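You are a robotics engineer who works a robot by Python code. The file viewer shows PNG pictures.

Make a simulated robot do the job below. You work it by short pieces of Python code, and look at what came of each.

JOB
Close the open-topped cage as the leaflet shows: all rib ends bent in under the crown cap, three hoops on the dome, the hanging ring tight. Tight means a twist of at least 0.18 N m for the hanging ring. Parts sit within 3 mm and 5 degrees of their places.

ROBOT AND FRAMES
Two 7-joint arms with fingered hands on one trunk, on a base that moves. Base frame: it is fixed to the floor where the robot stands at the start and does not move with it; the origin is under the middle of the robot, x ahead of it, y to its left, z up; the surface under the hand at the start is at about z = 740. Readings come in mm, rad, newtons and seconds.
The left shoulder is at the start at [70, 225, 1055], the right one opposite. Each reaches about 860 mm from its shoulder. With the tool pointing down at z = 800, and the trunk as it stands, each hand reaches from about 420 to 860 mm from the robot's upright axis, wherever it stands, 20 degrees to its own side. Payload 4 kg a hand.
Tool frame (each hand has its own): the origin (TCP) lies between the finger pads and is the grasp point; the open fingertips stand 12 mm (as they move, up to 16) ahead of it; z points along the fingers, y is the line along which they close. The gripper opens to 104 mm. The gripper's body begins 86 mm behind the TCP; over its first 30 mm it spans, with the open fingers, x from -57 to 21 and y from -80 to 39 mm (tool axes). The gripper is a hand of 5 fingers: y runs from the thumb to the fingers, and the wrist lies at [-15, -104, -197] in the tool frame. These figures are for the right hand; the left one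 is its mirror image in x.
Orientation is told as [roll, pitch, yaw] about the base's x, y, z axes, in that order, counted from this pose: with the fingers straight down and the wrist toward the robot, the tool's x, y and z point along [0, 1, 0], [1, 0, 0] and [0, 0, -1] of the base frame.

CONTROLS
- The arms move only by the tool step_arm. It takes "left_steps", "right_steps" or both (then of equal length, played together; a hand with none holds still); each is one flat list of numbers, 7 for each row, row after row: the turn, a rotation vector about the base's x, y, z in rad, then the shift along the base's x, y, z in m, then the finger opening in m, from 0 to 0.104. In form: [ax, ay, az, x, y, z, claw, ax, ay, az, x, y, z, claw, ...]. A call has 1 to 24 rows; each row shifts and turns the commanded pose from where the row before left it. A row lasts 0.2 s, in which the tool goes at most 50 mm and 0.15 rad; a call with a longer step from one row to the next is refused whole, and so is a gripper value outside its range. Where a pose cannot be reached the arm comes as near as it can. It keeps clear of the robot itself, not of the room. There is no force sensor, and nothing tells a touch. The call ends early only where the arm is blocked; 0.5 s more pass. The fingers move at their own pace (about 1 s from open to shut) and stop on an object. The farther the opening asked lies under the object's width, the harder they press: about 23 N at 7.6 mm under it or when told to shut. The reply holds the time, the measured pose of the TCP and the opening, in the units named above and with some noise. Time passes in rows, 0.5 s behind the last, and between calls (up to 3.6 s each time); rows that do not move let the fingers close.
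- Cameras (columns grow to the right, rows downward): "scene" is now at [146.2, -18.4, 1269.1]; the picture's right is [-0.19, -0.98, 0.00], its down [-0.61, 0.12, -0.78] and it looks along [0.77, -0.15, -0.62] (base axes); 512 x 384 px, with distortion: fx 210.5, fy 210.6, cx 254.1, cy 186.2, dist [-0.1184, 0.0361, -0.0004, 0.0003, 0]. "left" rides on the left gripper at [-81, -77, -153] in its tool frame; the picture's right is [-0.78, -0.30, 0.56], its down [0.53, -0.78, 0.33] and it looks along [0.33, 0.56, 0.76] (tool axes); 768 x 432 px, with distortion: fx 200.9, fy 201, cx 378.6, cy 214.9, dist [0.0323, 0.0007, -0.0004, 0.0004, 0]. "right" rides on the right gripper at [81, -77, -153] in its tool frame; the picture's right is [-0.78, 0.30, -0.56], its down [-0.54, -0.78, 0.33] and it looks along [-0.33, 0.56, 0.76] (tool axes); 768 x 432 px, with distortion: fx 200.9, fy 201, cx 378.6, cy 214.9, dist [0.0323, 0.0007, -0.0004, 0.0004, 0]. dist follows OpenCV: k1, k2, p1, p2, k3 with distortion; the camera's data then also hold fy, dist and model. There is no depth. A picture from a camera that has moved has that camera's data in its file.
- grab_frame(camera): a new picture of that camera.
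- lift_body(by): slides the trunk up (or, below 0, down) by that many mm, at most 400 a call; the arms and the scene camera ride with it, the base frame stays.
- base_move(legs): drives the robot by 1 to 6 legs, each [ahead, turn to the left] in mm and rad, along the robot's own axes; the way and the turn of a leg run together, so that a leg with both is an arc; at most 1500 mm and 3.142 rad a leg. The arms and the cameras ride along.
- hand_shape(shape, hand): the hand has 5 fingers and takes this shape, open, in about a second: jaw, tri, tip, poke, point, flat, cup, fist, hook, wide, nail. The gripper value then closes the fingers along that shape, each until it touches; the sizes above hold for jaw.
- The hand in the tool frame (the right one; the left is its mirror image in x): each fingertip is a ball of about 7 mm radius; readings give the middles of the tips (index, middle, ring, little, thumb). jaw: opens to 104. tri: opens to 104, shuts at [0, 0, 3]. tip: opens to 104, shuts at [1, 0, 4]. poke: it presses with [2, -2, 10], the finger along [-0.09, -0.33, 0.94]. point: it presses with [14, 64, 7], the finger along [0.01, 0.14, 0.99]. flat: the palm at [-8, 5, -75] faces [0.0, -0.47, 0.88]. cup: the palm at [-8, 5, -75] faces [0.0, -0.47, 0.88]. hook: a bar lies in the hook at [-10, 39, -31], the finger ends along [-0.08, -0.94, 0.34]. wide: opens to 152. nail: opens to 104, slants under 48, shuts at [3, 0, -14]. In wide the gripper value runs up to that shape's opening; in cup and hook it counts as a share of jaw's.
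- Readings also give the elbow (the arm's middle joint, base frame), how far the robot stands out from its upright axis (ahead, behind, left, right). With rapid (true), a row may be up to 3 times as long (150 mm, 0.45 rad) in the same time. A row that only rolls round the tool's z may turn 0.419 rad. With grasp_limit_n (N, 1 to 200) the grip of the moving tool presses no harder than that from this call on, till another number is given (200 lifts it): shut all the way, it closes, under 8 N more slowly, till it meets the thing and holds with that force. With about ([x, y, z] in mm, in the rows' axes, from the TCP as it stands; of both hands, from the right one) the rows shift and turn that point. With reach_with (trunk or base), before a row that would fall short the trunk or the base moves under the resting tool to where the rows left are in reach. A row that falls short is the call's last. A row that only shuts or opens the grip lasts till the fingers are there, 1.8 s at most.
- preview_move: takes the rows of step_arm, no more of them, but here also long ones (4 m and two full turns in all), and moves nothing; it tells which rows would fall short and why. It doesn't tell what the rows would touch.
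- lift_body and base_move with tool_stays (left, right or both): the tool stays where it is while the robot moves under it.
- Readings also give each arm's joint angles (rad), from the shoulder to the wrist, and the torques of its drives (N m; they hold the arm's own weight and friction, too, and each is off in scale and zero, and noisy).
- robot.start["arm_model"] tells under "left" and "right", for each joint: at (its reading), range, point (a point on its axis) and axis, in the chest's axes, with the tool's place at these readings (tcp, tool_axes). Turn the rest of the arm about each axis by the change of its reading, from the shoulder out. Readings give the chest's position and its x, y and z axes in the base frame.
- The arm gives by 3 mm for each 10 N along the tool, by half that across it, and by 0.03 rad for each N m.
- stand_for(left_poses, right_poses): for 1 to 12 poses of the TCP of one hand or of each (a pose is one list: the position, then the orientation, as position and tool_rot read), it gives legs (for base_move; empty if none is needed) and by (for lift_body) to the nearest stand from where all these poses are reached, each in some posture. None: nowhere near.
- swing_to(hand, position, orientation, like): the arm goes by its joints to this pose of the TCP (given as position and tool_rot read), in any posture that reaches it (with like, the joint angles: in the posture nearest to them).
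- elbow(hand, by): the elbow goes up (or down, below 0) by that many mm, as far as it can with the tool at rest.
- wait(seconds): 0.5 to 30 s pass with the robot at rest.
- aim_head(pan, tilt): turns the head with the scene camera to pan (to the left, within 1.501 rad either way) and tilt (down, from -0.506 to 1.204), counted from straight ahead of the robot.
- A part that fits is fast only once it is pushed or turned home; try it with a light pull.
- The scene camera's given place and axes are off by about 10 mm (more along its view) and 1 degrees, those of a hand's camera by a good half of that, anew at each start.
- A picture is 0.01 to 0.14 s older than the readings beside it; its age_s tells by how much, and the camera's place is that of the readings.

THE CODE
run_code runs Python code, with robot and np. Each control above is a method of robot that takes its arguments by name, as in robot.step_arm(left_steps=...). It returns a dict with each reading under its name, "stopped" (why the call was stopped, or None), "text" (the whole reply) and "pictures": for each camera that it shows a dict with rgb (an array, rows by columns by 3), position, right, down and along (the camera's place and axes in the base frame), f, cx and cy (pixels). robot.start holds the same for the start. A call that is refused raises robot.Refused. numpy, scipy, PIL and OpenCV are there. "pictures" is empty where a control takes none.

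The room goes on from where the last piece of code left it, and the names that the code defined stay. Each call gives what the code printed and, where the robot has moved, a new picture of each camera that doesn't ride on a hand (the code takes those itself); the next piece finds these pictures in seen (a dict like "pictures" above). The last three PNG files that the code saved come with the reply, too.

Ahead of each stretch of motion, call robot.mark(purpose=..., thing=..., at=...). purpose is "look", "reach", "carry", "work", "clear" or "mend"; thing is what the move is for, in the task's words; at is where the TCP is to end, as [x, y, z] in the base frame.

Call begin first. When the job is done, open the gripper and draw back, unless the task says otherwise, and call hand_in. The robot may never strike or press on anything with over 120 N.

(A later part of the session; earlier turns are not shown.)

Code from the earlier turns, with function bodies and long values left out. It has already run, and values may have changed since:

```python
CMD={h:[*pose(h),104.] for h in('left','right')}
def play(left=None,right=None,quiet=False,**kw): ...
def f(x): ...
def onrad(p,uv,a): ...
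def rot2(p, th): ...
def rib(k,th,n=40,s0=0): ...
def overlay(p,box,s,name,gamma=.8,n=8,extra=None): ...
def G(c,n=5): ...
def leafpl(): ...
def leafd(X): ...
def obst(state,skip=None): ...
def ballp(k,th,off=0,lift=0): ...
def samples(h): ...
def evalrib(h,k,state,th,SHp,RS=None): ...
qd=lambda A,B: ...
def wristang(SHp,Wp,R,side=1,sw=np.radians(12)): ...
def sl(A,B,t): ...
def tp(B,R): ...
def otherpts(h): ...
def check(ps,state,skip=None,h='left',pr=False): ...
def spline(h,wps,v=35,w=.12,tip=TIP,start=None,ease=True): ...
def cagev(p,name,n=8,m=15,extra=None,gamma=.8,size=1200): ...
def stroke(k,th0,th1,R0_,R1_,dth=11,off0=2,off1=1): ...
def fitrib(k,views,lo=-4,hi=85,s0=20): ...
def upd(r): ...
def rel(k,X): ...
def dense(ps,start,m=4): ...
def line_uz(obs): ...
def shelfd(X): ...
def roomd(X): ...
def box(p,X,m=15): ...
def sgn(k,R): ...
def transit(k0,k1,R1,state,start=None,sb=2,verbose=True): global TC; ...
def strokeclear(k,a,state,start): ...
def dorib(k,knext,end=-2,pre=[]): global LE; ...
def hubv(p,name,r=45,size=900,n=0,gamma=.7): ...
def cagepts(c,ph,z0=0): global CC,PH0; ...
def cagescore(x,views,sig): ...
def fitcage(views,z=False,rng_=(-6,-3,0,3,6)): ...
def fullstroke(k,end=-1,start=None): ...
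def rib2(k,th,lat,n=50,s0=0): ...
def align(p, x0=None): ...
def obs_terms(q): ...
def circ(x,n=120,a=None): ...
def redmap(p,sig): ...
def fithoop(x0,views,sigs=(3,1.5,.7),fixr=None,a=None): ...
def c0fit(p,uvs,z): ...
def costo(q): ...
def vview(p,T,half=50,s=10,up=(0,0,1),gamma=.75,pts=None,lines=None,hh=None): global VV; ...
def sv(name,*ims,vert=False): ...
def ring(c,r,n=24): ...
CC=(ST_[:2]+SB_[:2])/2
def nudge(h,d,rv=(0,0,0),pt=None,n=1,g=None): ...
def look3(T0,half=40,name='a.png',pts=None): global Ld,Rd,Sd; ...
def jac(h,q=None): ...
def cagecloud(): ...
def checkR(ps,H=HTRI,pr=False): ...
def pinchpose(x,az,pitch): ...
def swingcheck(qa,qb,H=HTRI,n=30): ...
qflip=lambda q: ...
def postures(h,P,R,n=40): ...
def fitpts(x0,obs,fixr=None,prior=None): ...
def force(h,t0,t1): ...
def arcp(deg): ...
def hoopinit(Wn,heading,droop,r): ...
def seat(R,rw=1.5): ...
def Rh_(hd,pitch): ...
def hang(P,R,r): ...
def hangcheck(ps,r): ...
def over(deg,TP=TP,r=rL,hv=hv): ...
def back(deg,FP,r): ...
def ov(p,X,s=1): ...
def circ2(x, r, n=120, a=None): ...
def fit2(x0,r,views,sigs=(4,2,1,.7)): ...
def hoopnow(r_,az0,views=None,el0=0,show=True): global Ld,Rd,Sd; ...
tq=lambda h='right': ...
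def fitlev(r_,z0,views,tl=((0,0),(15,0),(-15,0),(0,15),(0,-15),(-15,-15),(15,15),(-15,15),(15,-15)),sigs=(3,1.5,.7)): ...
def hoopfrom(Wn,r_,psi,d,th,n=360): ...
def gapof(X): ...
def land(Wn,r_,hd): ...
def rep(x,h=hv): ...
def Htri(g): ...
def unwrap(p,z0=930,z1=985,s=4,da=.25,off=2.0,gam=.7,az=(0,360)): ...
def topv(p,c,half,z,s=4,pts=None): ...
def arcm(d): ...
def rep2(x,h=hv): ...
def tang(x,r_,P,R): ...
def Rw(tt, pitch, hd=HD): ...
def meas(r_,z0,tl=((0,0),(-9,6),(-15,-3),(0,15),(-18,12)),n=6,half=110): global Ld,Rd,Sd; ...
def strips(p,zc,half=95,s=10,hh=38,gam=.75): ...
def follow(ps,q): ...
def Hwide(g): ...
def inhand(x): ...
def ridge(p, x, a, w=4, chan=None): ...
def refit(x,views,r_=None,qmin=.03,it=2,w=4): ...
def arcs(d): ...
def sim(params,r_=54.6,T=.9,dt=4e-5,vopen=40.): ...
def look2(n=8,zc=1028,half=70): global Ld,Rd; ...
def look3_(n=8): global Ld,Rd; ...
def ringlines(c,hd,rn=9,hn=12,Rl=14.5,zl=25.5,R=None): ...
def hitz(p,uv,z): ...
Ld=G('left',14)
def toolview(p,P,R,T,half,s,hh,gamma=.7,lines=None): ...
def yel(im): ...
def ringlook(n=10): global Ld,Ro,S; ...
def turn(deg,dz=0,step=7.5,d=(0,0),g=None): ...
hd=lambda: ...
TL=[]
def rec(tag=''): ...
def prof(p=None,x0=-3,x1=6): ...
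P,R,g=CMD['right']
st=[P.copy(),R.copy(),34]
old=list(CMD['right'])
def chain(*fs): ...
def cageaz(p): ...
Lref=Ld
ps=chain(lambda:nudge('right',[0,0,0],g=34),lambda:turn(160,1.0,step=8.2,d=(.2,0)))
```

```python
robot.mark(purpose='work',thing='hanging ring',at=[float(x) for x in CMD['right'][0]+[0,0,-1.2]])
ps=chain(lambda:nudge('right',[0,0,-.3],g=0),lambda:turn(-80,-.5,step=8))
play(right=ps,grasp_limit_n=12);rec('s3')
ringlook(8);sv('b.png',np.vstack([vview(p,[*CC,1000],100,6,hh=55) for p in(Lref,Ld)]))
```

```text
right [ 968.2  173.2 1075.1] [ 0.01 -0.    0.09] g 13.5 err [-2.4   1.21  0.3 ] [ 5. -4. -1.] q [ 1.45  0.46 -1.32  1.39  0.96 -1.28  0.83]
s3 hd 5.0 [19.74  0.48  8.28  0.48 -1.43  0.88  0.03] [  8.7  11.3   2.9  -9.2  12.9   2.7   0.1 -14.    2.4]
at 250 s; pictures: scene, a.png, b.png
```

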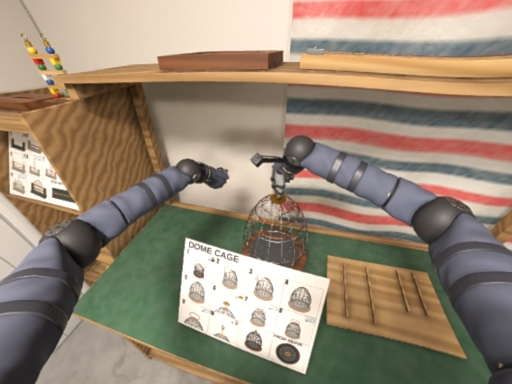

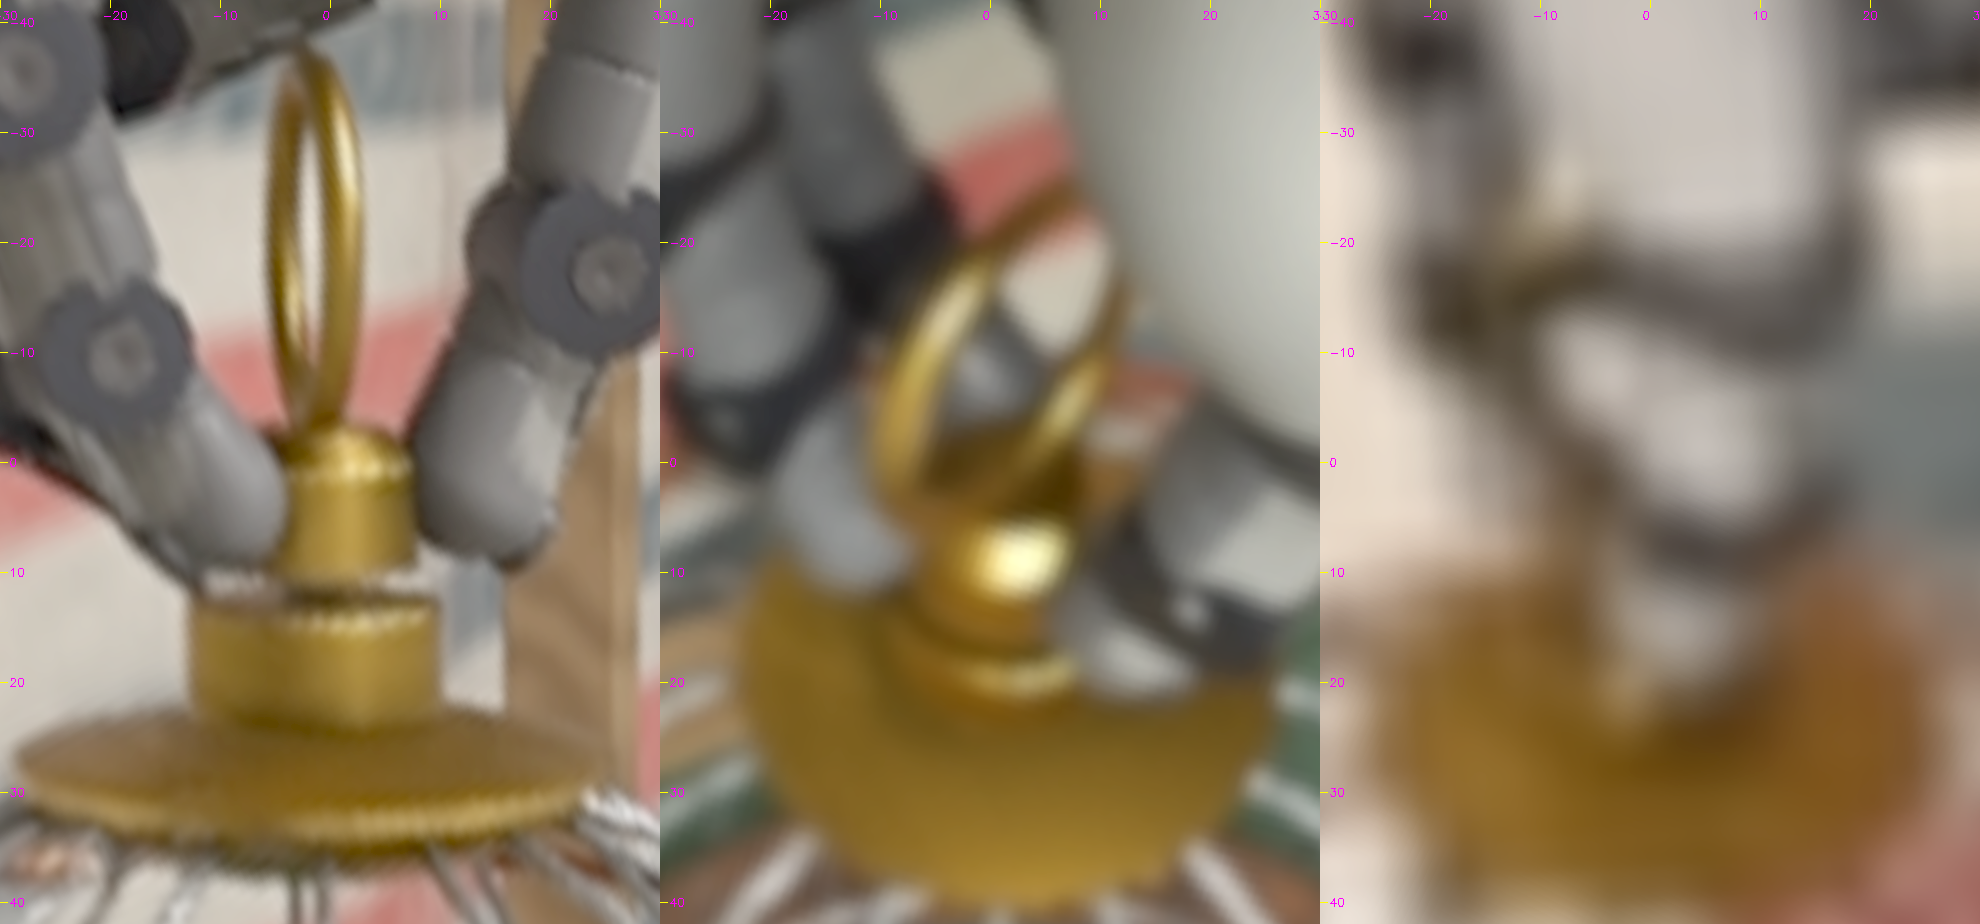

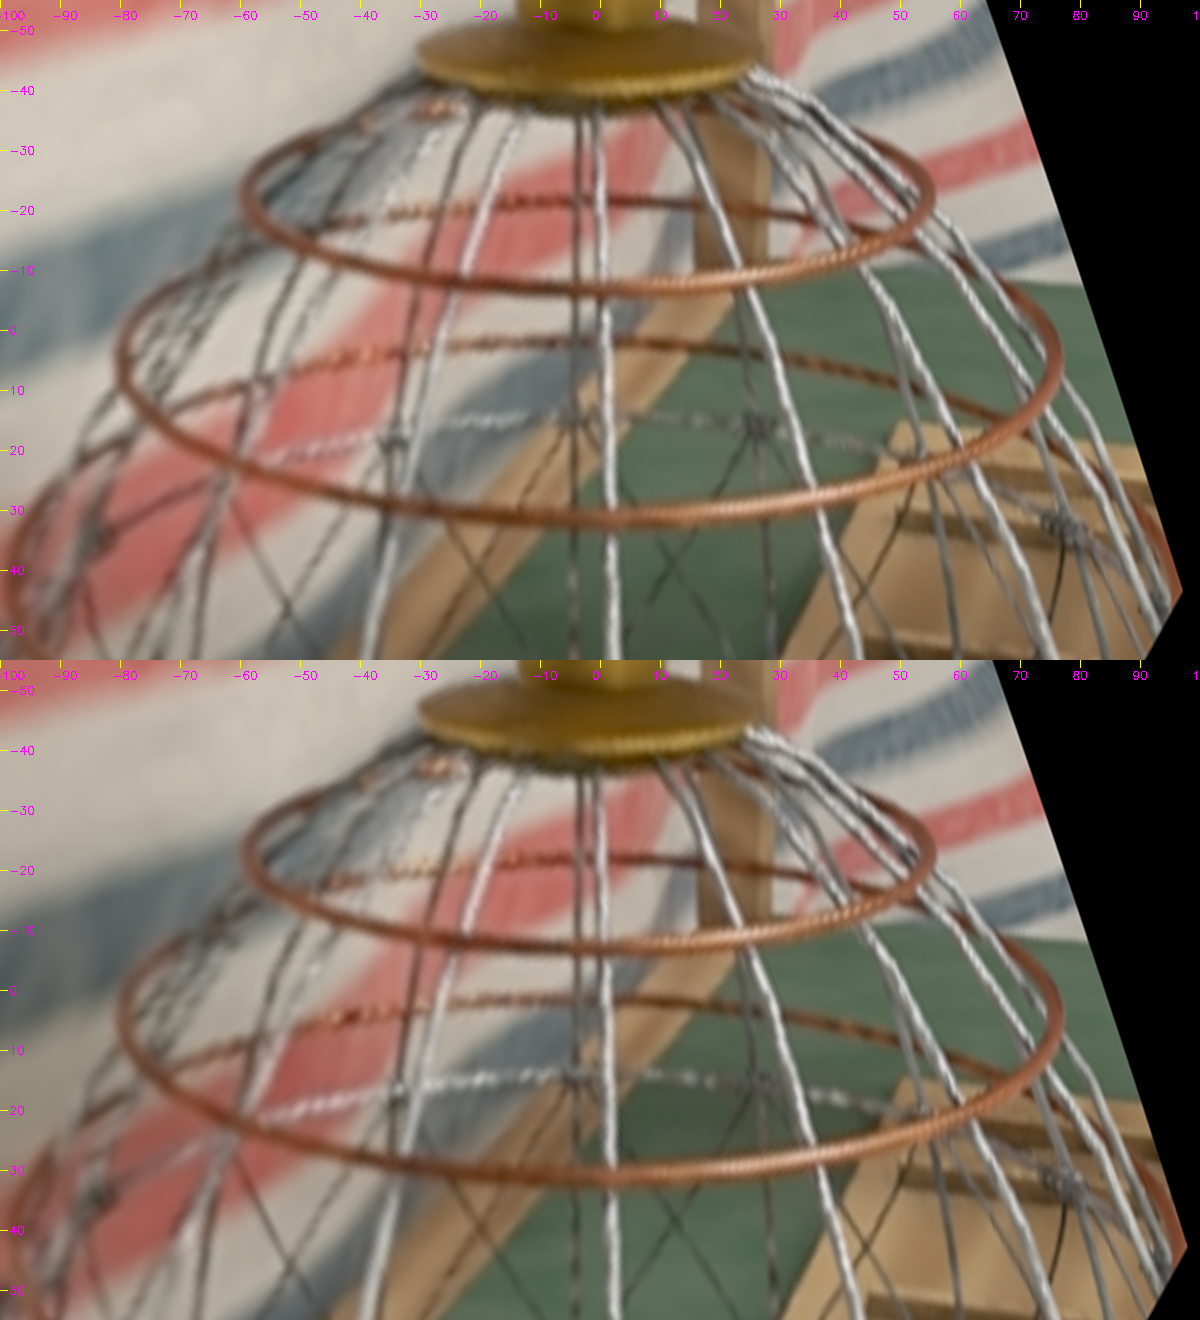

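```python
print([(round(a[0]),a[3]) for a in TL])
def wrench(t0_,t1_):
    J=jac('right');W=np.diag(1/np.array([.6,.5,.35,.35,.12,.12,.05]))
    return -np.linalg.lstsq(W@J.T,W@(np.array(t1_)-np.array(t0_)),rcond=None)[0]
print(force('right',TL[2][1],tq()),wrench(TL[2][1],tq()))
print(force('right',TL[2][1],TL[0][1]),wrench(TL[2][1],TL[0][1]))
for a in TL: print(round(a[0]),a[3],a[2])
print(CMD['right'][0])
```

```text
[(5, 's1'), (-75, 's1e'), (5, 'free'), (-75, 's2e'), (85, 'free'), (5, 's3')]
[-4.62 -0.24 -1.59] [-5.55 -1.21 -2.35  0.52 -0.4   0.24]
[-1.75 -1.27  1.89] [-3.56 -1.85  0.49  0.38 -0.81  0.02]
5 s1 [ 971.   171.7 1077.3]
-75 s1e [ 970.5  172.  1076.7]
5 free [ 972.2  170.8 1077.4]
-75 s2e [ 969.6  171.8 1076.4]
85 free [ 971.1  172.3 1076.3]
5 s3 [ 968.2  173.2 1075.1]
[ 970.6   171.99 1074.8 ]
at 250 s; pictures: none, as the robot has not moved
```

```python
R=CMD['right'][1];dd=-1.0*R[:,1];NT=np.array([0,.5,0.])
ps=chain(lambda:turn(-16,-.1,step=8,d=dd[:2]),lambda:turn(-64,-.3,step=8))
play(right=ps);rec('s3e')
ringlook(8);sv('b.png',np.vstack([vview(p,[*CC,1000],100,6,hh=55) for p in(Lref,Ld)]))
```

```text
right [ 971.2  172.8 1076.7] [ 0.   -0.   -1.31] g 13.5 err [1.23 0.37 2.3 ] [-3. -1. -5.] q [ 1.51 -0.02 -1.33  0.75  0.74 -1.95  1.89]
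s3e hd -75.0 [19.08  1.4   3.94  0.69 -0.82 -1.17 -0.11] [  8.9  11.8   4.   -9.2  12.9   2.7  -0.5 -13.    3.7]
at 252 s; pictures: scene, a.png, b.png
```

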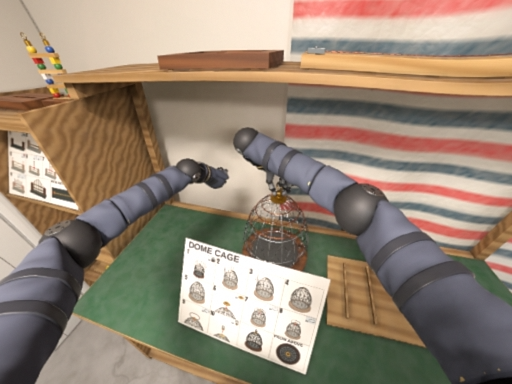

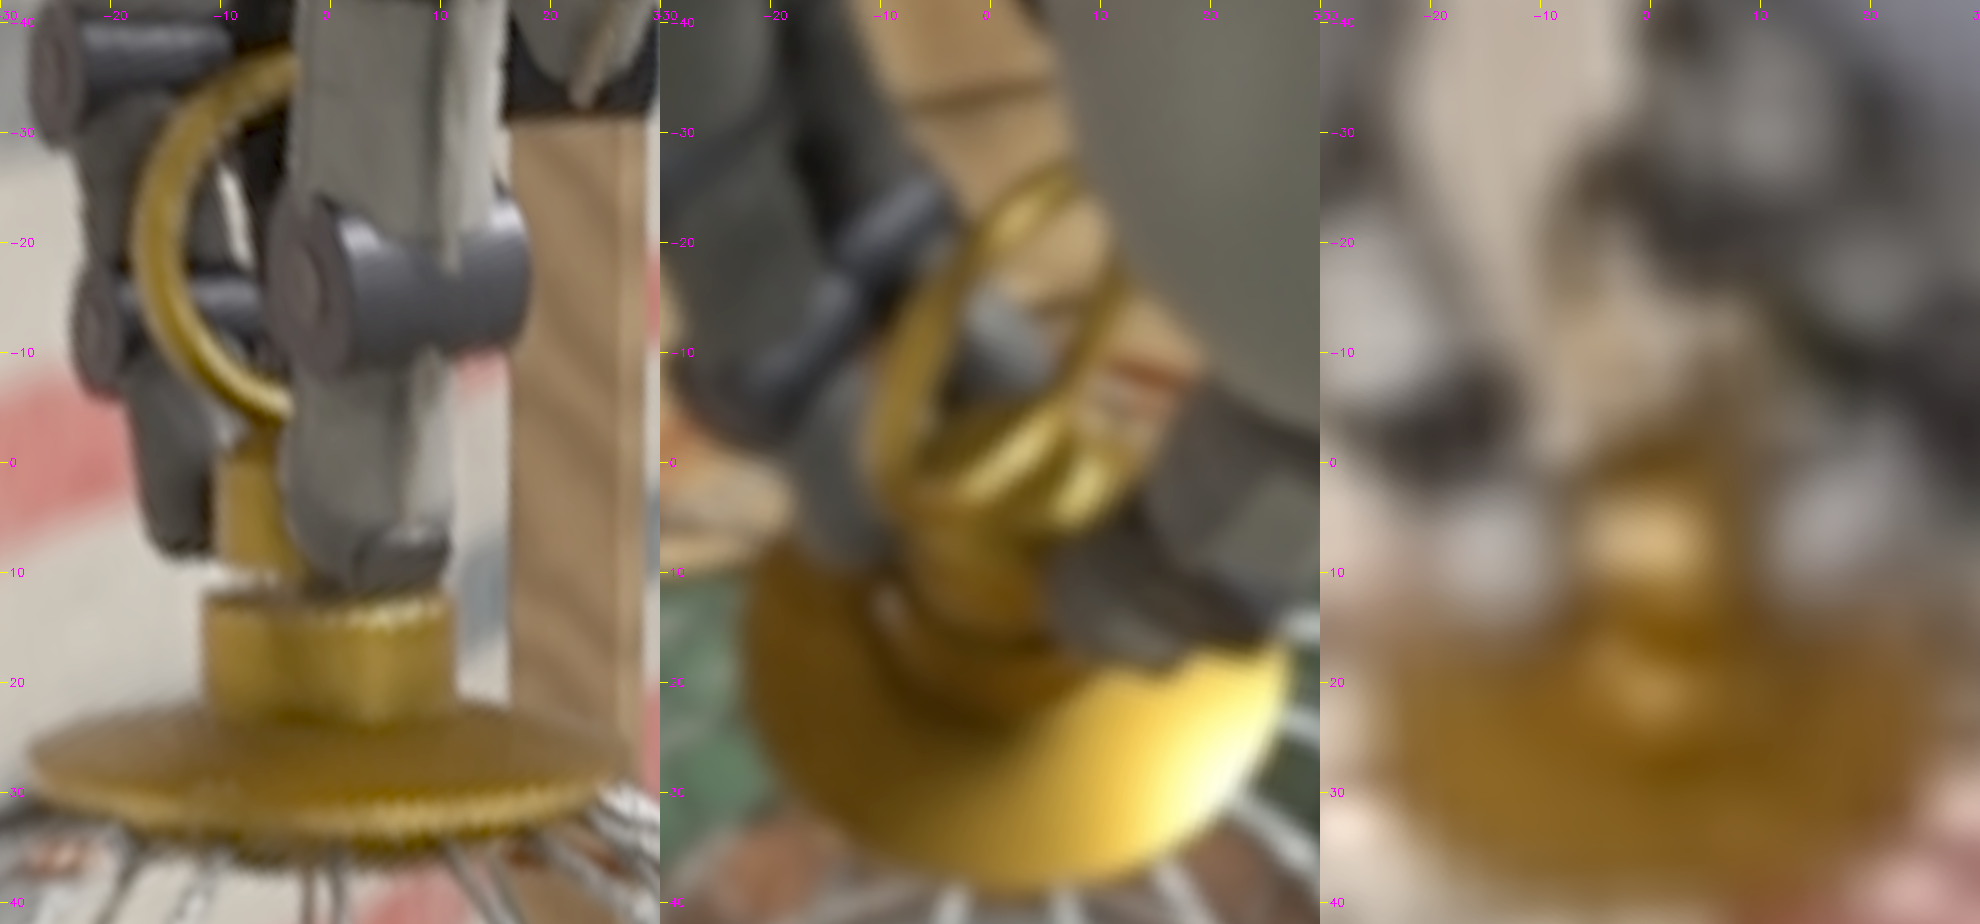

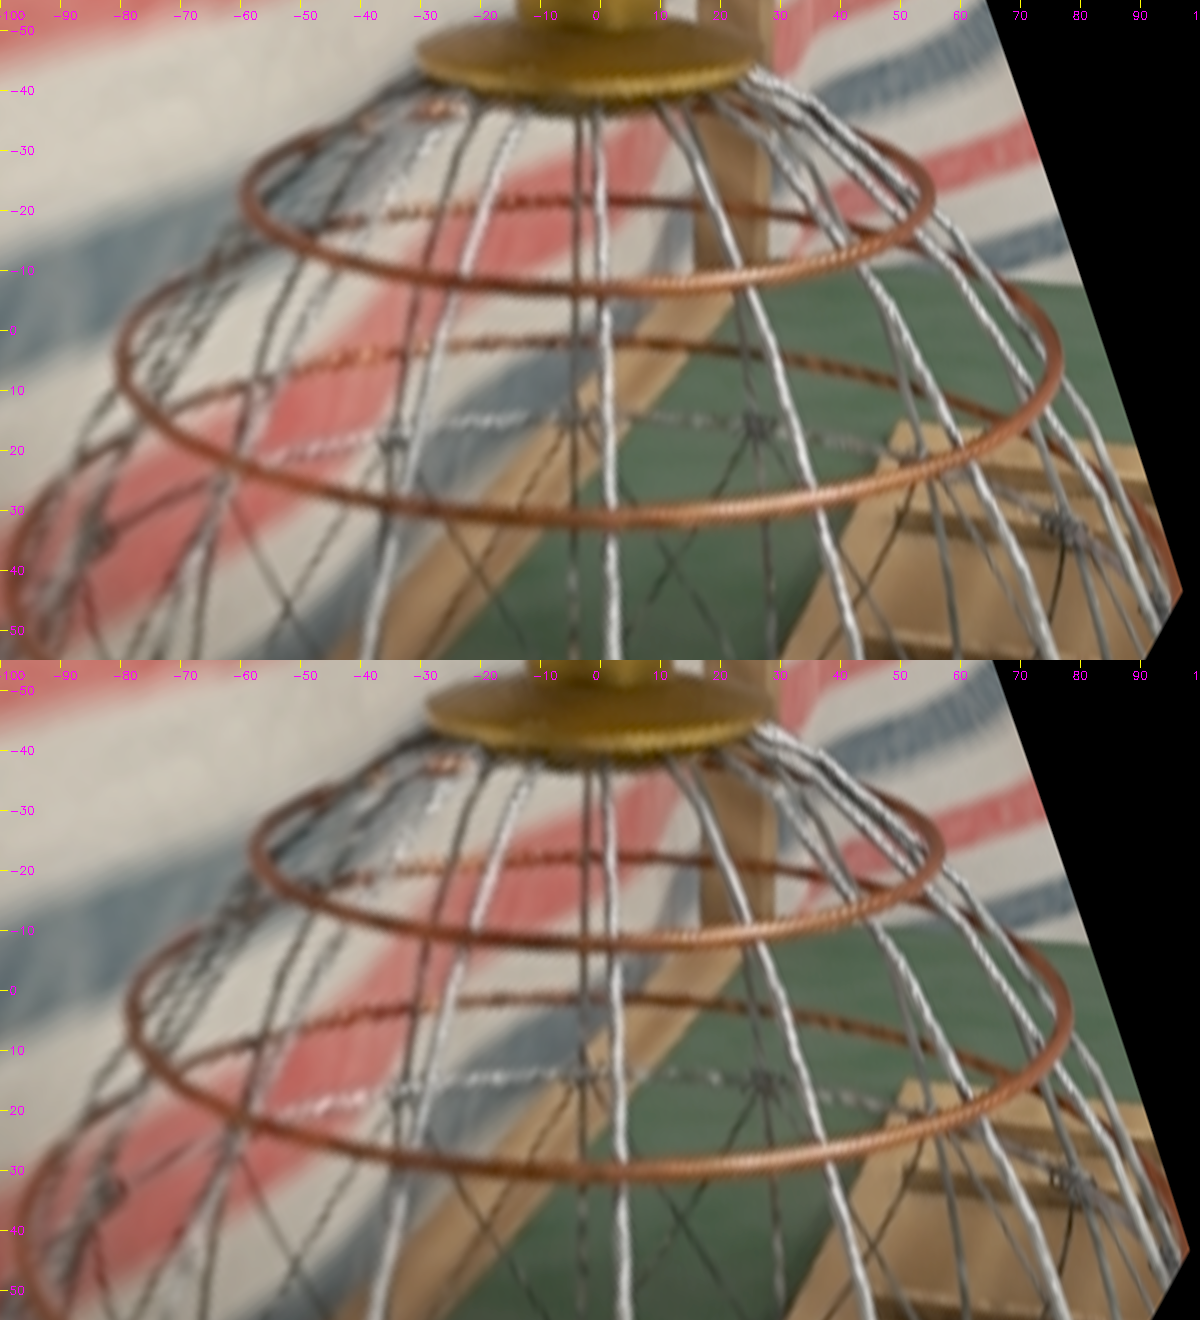

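```python
def ribx(p):
    im=vview(p,[*CC,1000],100,6,hh=55,gamma=1).astype(float).mean(2)
    xs=(np.arange(1200)+.5)/6-100
    pr=im[(55+36)*6:(55+44)*6].mean(0);m=np.abs(xs-2)<18;a=pr[m];w=np.clip(a-(a.max()+np.median(a))/2,0,None);near=(xs[m]*w).sum()/w.sum()
    return near
def gapview(p): return vview(p,np.r_[CC,1063.],20,14,hh=12,gamma=.7)
print(ribx(Lref),ribx(Ld));RB=ribx(Ld)
robot.mark(purpose='reach',thing='hanging ring',at=[float(x) for x in CMD['right'][0]+[0,0,.5]])
ps=chain(lambda:nudge('right',[0,0,0],g=34),lambda:turn(160,.4,step=8.2,d=(.3,-.5)))
play(right=ps);rec('free')
gv=[gapview(G('left',4))]
robot.mark(purpose='work',thing='hanging ring',at=[float(x) for x in CMD['right'][0]+[0,0,-1.]])
first=True
for k in range(3):
    ps=chain(lambda:nudge('right',[0,0,-.2],g=0),lambda:turn(-53.3,-.3,step=7.7)) if k==0 else turn(-53.3,-.3,step=7.7)
    play(right=ps);rec('s4')
    Ld=G('left',4);x=ribx(Ld);print('rib',x);gv.append(gapview(Ld))
    if abs(x-RB)>3.2: print('cage turns');break
ringlook(8);sv('b.png',np.vstack([vview(p,[*CC,1000],100,6,hh=55) for p in(Lref,Ld)]));sv('c.png',np.vstack(gv))
```

```text
2.129971805195751 3.9585649762545243
right [ 970.1  170.5 1075.9] [ 0.   -0.01  1.49] g 33.4 err [-0.26 -0.44  1.1 ] [5. 1. 3.] q [ 1.46  0.25 -1.11  0.65  1.75 -1.47 -1.14]
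free hd 85.0 [19.3   0.21  4.85  2.65  0.71  0.29  0.01] [  8.7  23.2   3.7  -9.2  23.8   4.   -0.1 -24.9   3.1]
right [ 969.6  170.6 1075.5] [ 0.01 -0.01  0.55] g 11.0 err [-0.37 -0.58  1.2 ] [ 7. -2.  1.] q [ 1.44  0.5  -1.29  1.3   1.27 -1.1   0.21]
s4 hd 31.7 [19.52  0.61  8.27  1.14 -0.58  0.84 -0.04] [ 10.2  12.1   4.3  -8.6  12.2   4.   -0.2 -14.    2.2]
rib 2.277865104315519
right [ 969.7  171.1 1076.1] [ 0.   -0.   -0.38] g 11.0 err [-0.23 -0.53  2.1 ] [ 1. -1. -3.] q [ 1.52  0.35 -1.42  1.33  0.87 -1.52  1.31]
s4 hd -21.6 [18.52  1.16  7.09  1.   -1.06  0.15 -0.05] [  8.4  12.5   4.4  -8.6  12.2   4.    0.3 -13.8   3.1]
rib 2.5040034434946903
right [ 971.7  172.9 1074.8] [ 0.  -0.  -1.3] g 11.6 err [1.43 0.97 1.1 ] [-1. -1.  2.] q [ 1.55 -0.02 -1.41  0.75  0.84 -1.93  1.91]
s4 hd -74.9 [20.05  1.17  4.33  0.37 -1.22 -0.22  0.1 ] [  8.1  10.9   3.8  -9.2  12.    3.    0.3 -14.7   3.1]
rib 2.344050383242204
at 264 s; pictures: scene, a.png, b.png, c.png
```

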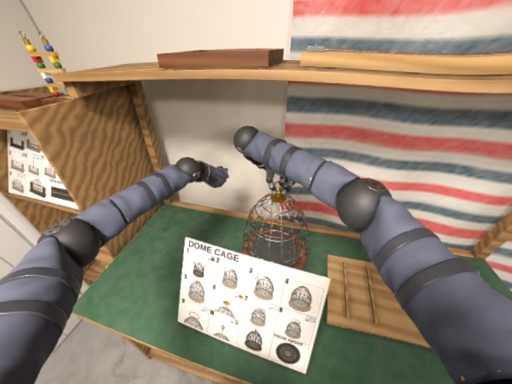

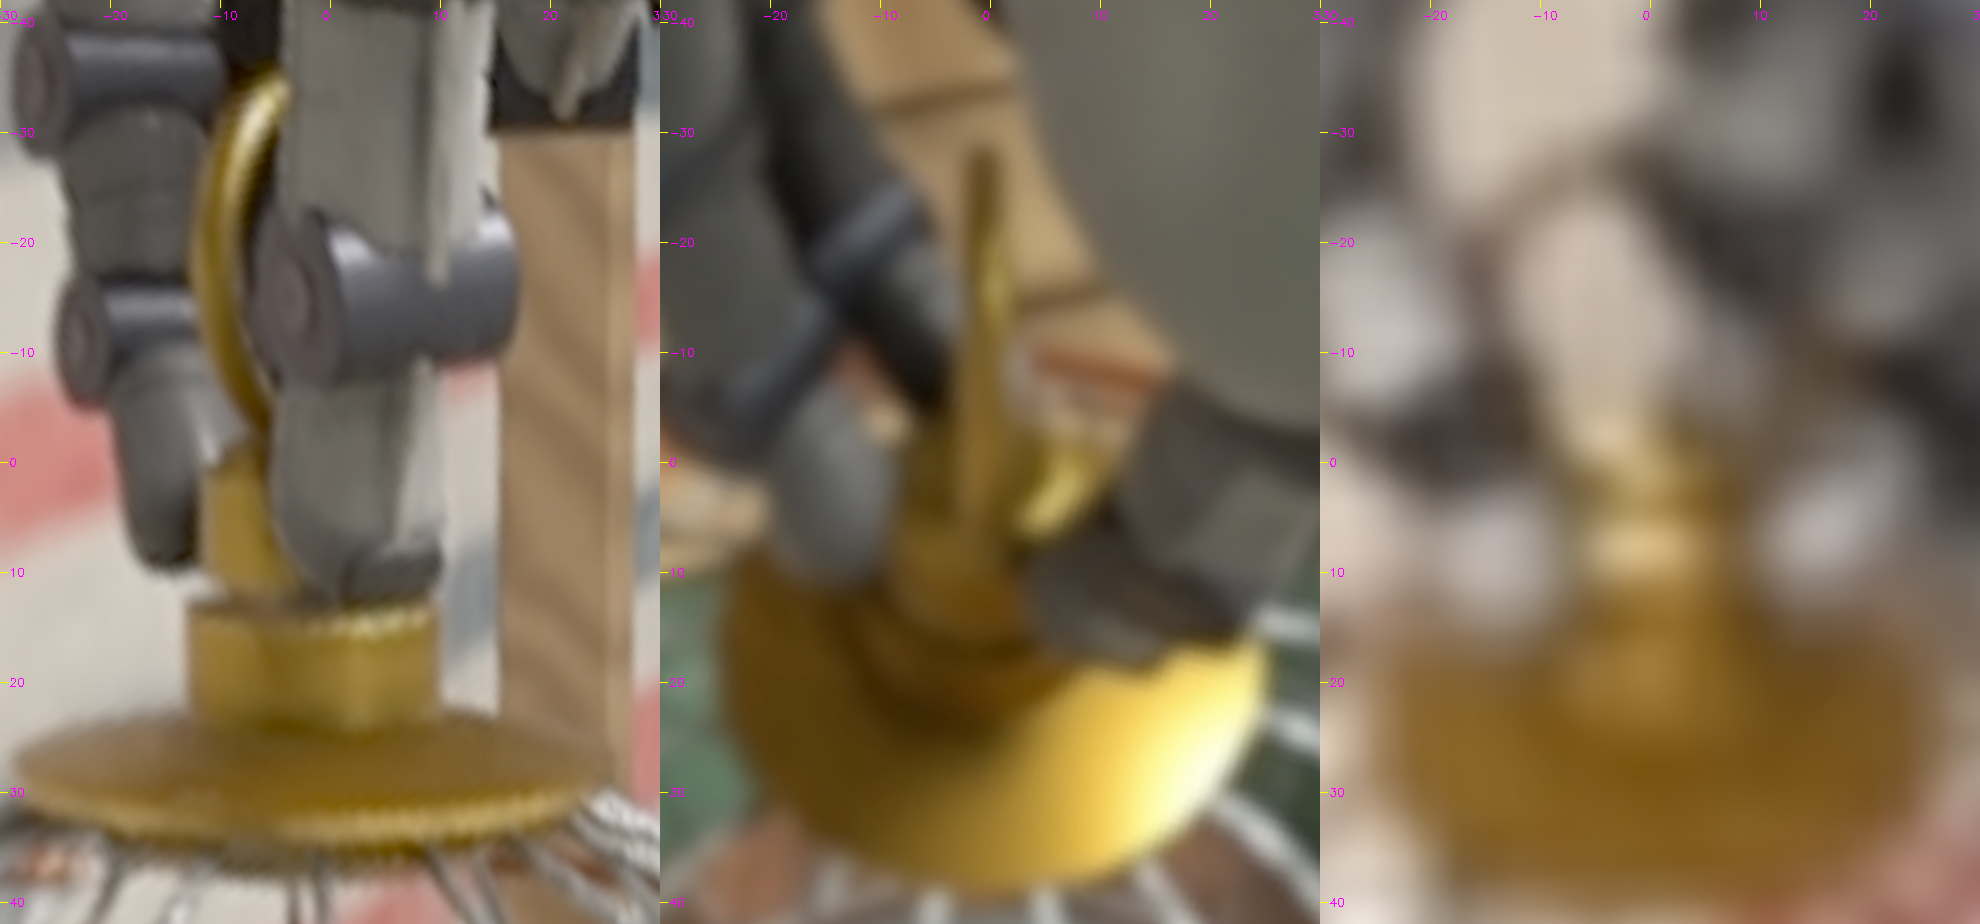

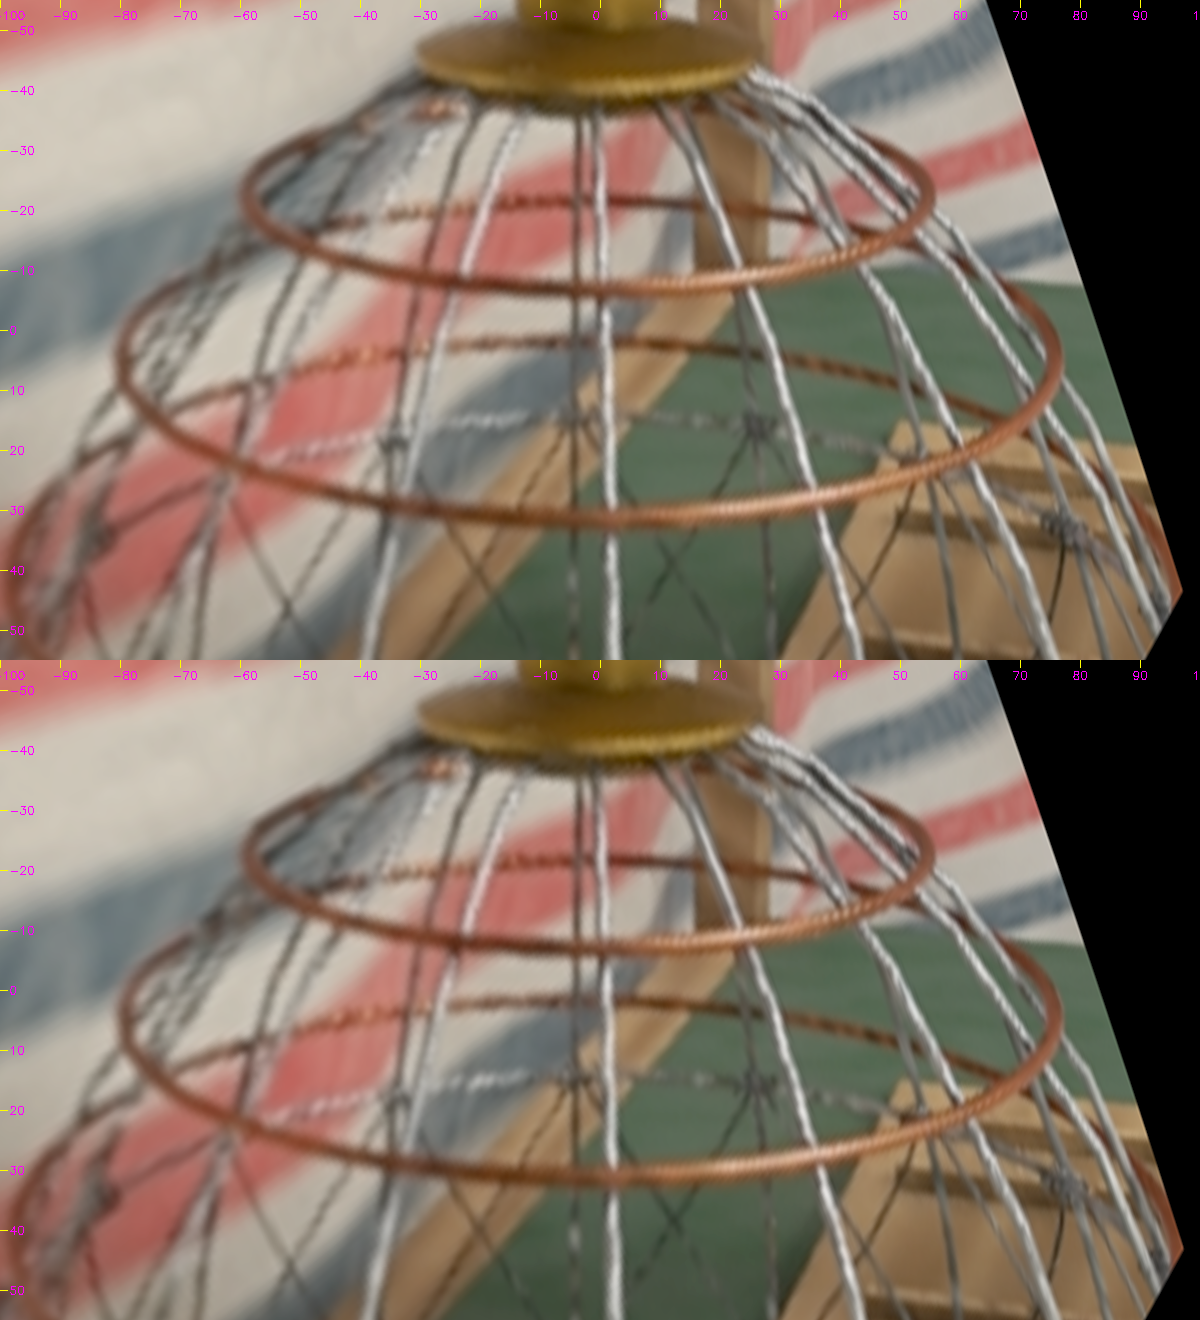

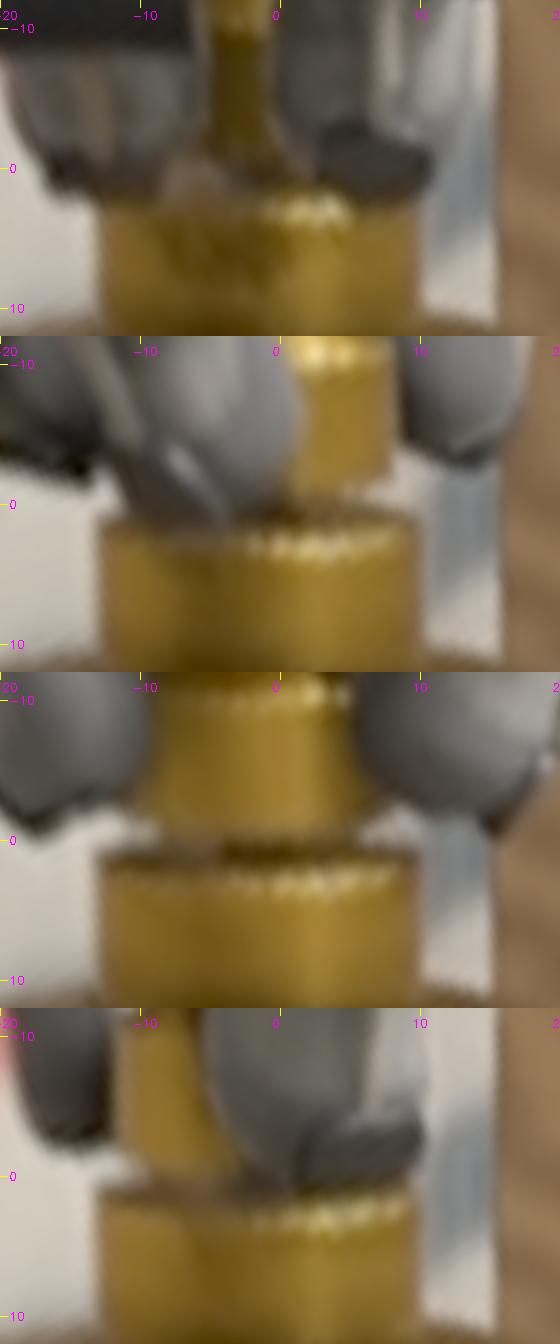

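```python
RB=2.3
robot.mark(purpose='reach',thing='hanging ring',at=[float(x) for x in CMD['right'][0]+[0,0,.3]])
ps=chain(lambda:nudge('right',[0,0,0],g=34),lambda:turn(77,.2,step=8.2,d=(.5,.3)))
play(right=ps);rec('free')
Lf=G('left',10);Rf_=G('right',6)
sv('a.png',np.hstack([vview(Lf,np.r_[CC,1078.],26,16,hh=36,gamma=.7),vview(Rf_,np.r_[CC,1078.],26,16,hh=36,gamma=.8)]))
```

```text
right [ 970.   171.5 1076.3] [-0.   -0.    0.04] g 35.1 err [-0.4  -0.22  2.4 ] [-2. -1. -1.] q [ 1.48  0.45 -1.38  1.38  0.96 -1.29  0.9 ]
free hd 2.1 [16.76  0.37  7.59  1.29 -0.57  0.46 -0.04] [  8.7  23.9   3.7 -10.   24.5   3.8   0.6 -24.7   2.9]
at 267 s; pictures: scene, a.png
```

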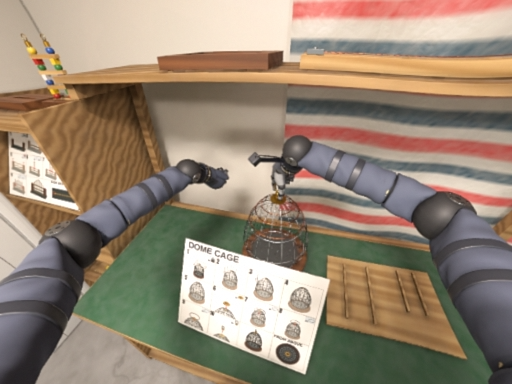

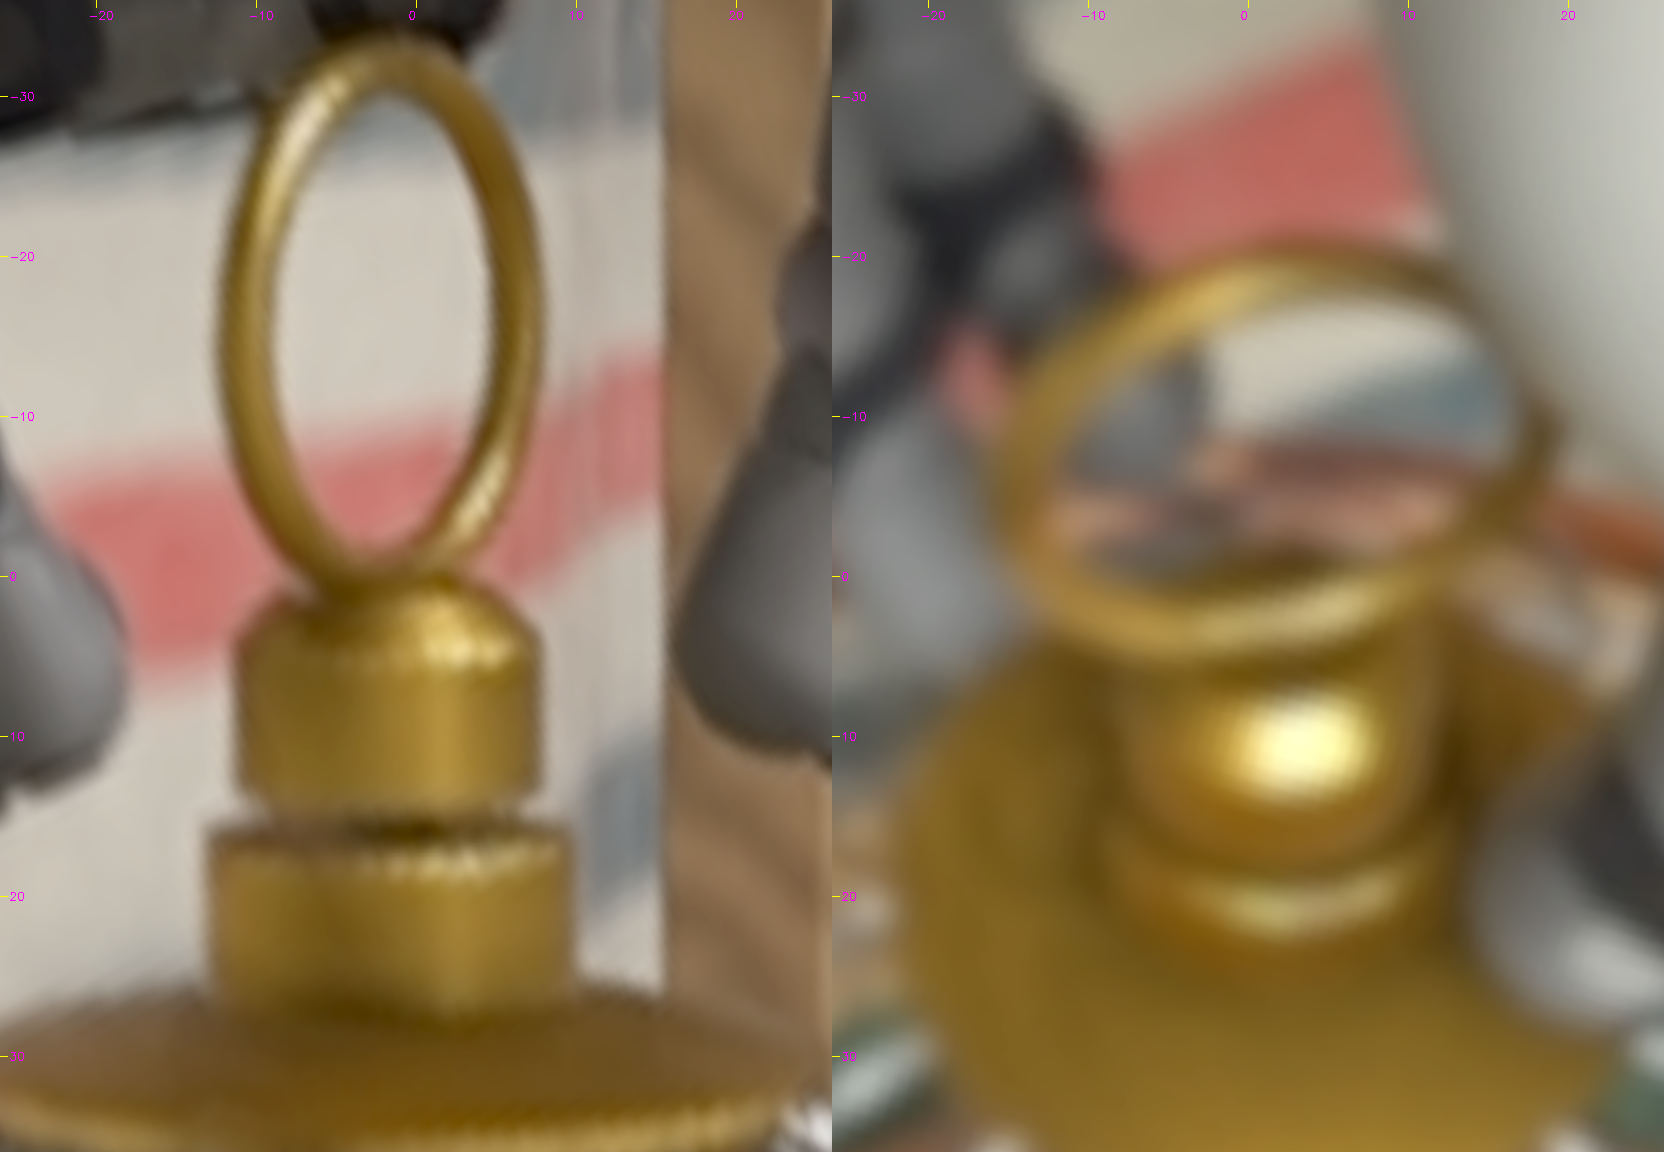

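```python
robot.mark(purpose='work',thing='hanging ring',at=[float(x) for x in CMD['right'][0]+[0,0,-1.]])
ps=chain(lambda:nudge('right',[0.2,0,-.7],g=22),lambda:nudge('right',[0,0,0],g=0),lambda:turn(-77,-.3,step=8))
play(right=ps,grasp_limit_n=15);rec('s5e')
Ld=G('left',4);print(ribx(Ld));Ro=G('right',4);im1=vview(Ro,np.r_[CC,1075.],30,11,hh=42,gamma=.8)
robot.mark(purpose='reach',thing='hanging ring',at=[float(x) for x in CMD['right'][0]+[0,0,.3]])
ps=chain(lambda:nudge('right',[0,0,0],g=34),lambda:turn(160,.3,step=8.2,d=(0,0)))
play(right=ps);rec('free')
ringlook(8);sv('b.png',im1)
```

```text
right [ 969.3  172.8 1074.3] [ 0.    0.   -1.31] g 14.2 err [-1.67  0.57  1.4 ] [2. 1. 1.] q [ 1.53 -0.02 -1.39  0.75  0.81 -1.93  1.9 ]
s5e hd -74.9 [20.56 -0.46  4.37  1.51 -1.08  0.07  0.05] [  8.7  12.    2.9  -9.6   9.8   3.    0.5 -15.    2.2]
3.0769154968975694
right [ 969.7  171.2 1074.7] [ 0.   -0.    1.49] g 32.1 err [-1.36 -0.04  1.5 ] [4. 2. 5.] q [ 1.46  0.25 -1.11  0.64  1.75 -1.47 -1.15]
free hd 85.1 [19.41  0.35  4.46  2.76  0.63  0.37  0.05] [  9.1  24.    3.6  -9.7  23.8   4.1   0.  -24.6   2.9]
at 276 s; pictures: scene, a.png, b.png
```

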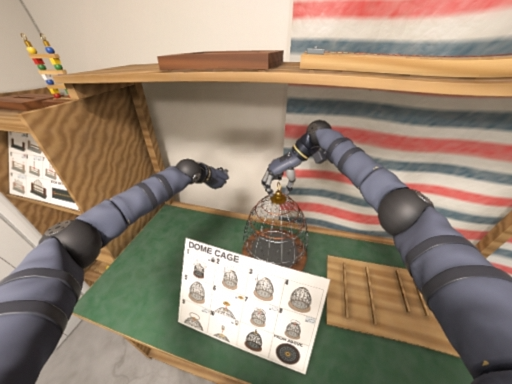

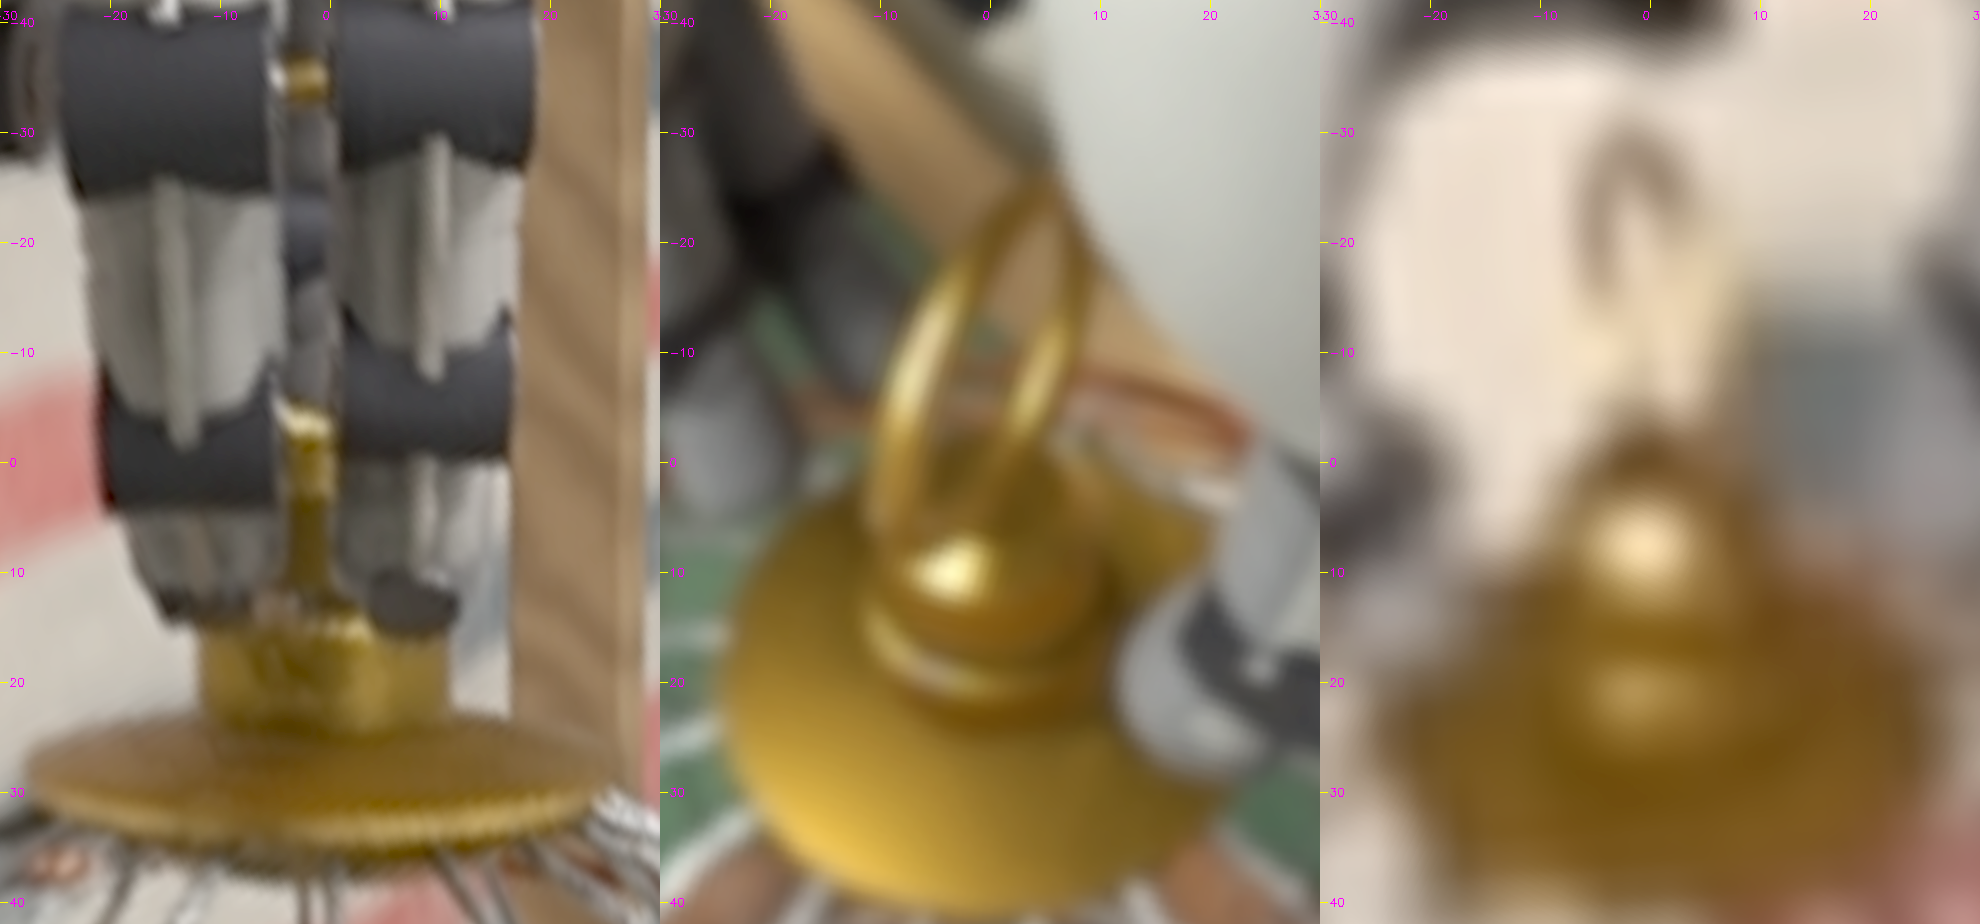

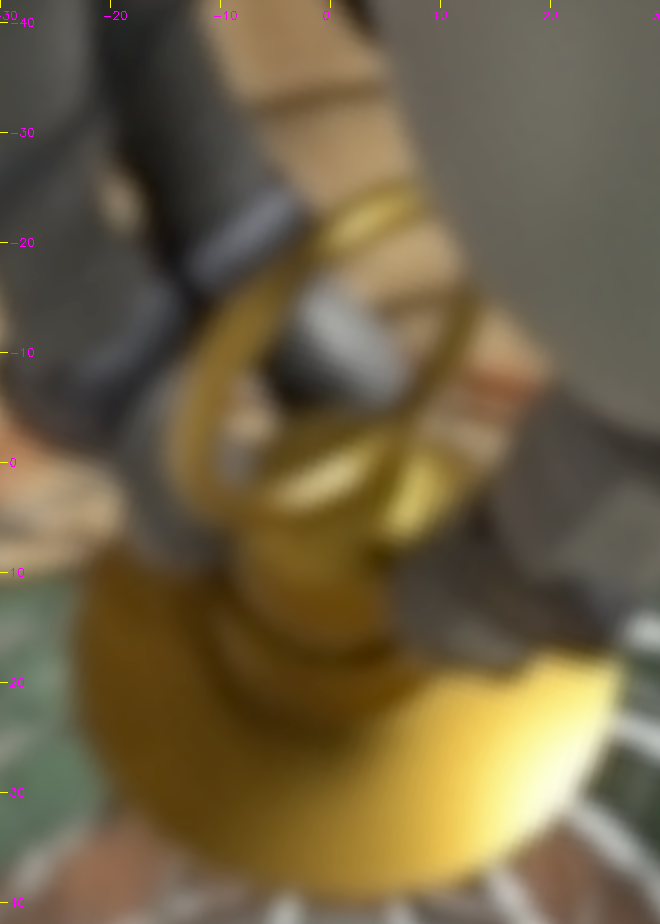

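```python
def loopfit(p,azs,c=None,half=26,s=12):
    c=np.r_[CC,1063.] if c is None else c
    return vview(p,np.r_[CC,1080.],half,s,hh=36,gamma=.75,lines=[ringlines(c,a,9.4,9,15.9,29.4)[2] for a in azs])
R_a=Ro;tfree=tq()
robot.mark(purpose='work',thing='hanging ring',at=[float(x) for x in CMD['right'][0]])
ps=chain(lambda:nudge('right',[-.3,0,-.2],g=0),lambda:turn(-35,-.1,step=6))
play(right=ps,grasp_limit_n=200);rec('s6')
ringlook(8);print(ribx(Ld));sv('b.png',np.hstack([loopfit(R_a,[8]),loopfit(Ro,[8,-27]),loopfit(Ld,[8,-27])]))
```

```text
right [ 969.4  171.1 1075.3] [-0.   -0.    0.87] g 8.0 err [-1.08 -0.26  2.4 ] [-1. -2. -0.] q [ 1.43  0.47 -1.24  1.16  1.51 -1.13 -0.27]
s6 hd 50.1 [19.09  0.92  7.97  1.12 -0.36  1.52 -0.11] [ 11.   10.1   3.8  -9.2  13.3   2.7  -1.4 -11.9   3.4]
3.0932122845288506
at 279 s; pictures: scene, a.png, b.png
```

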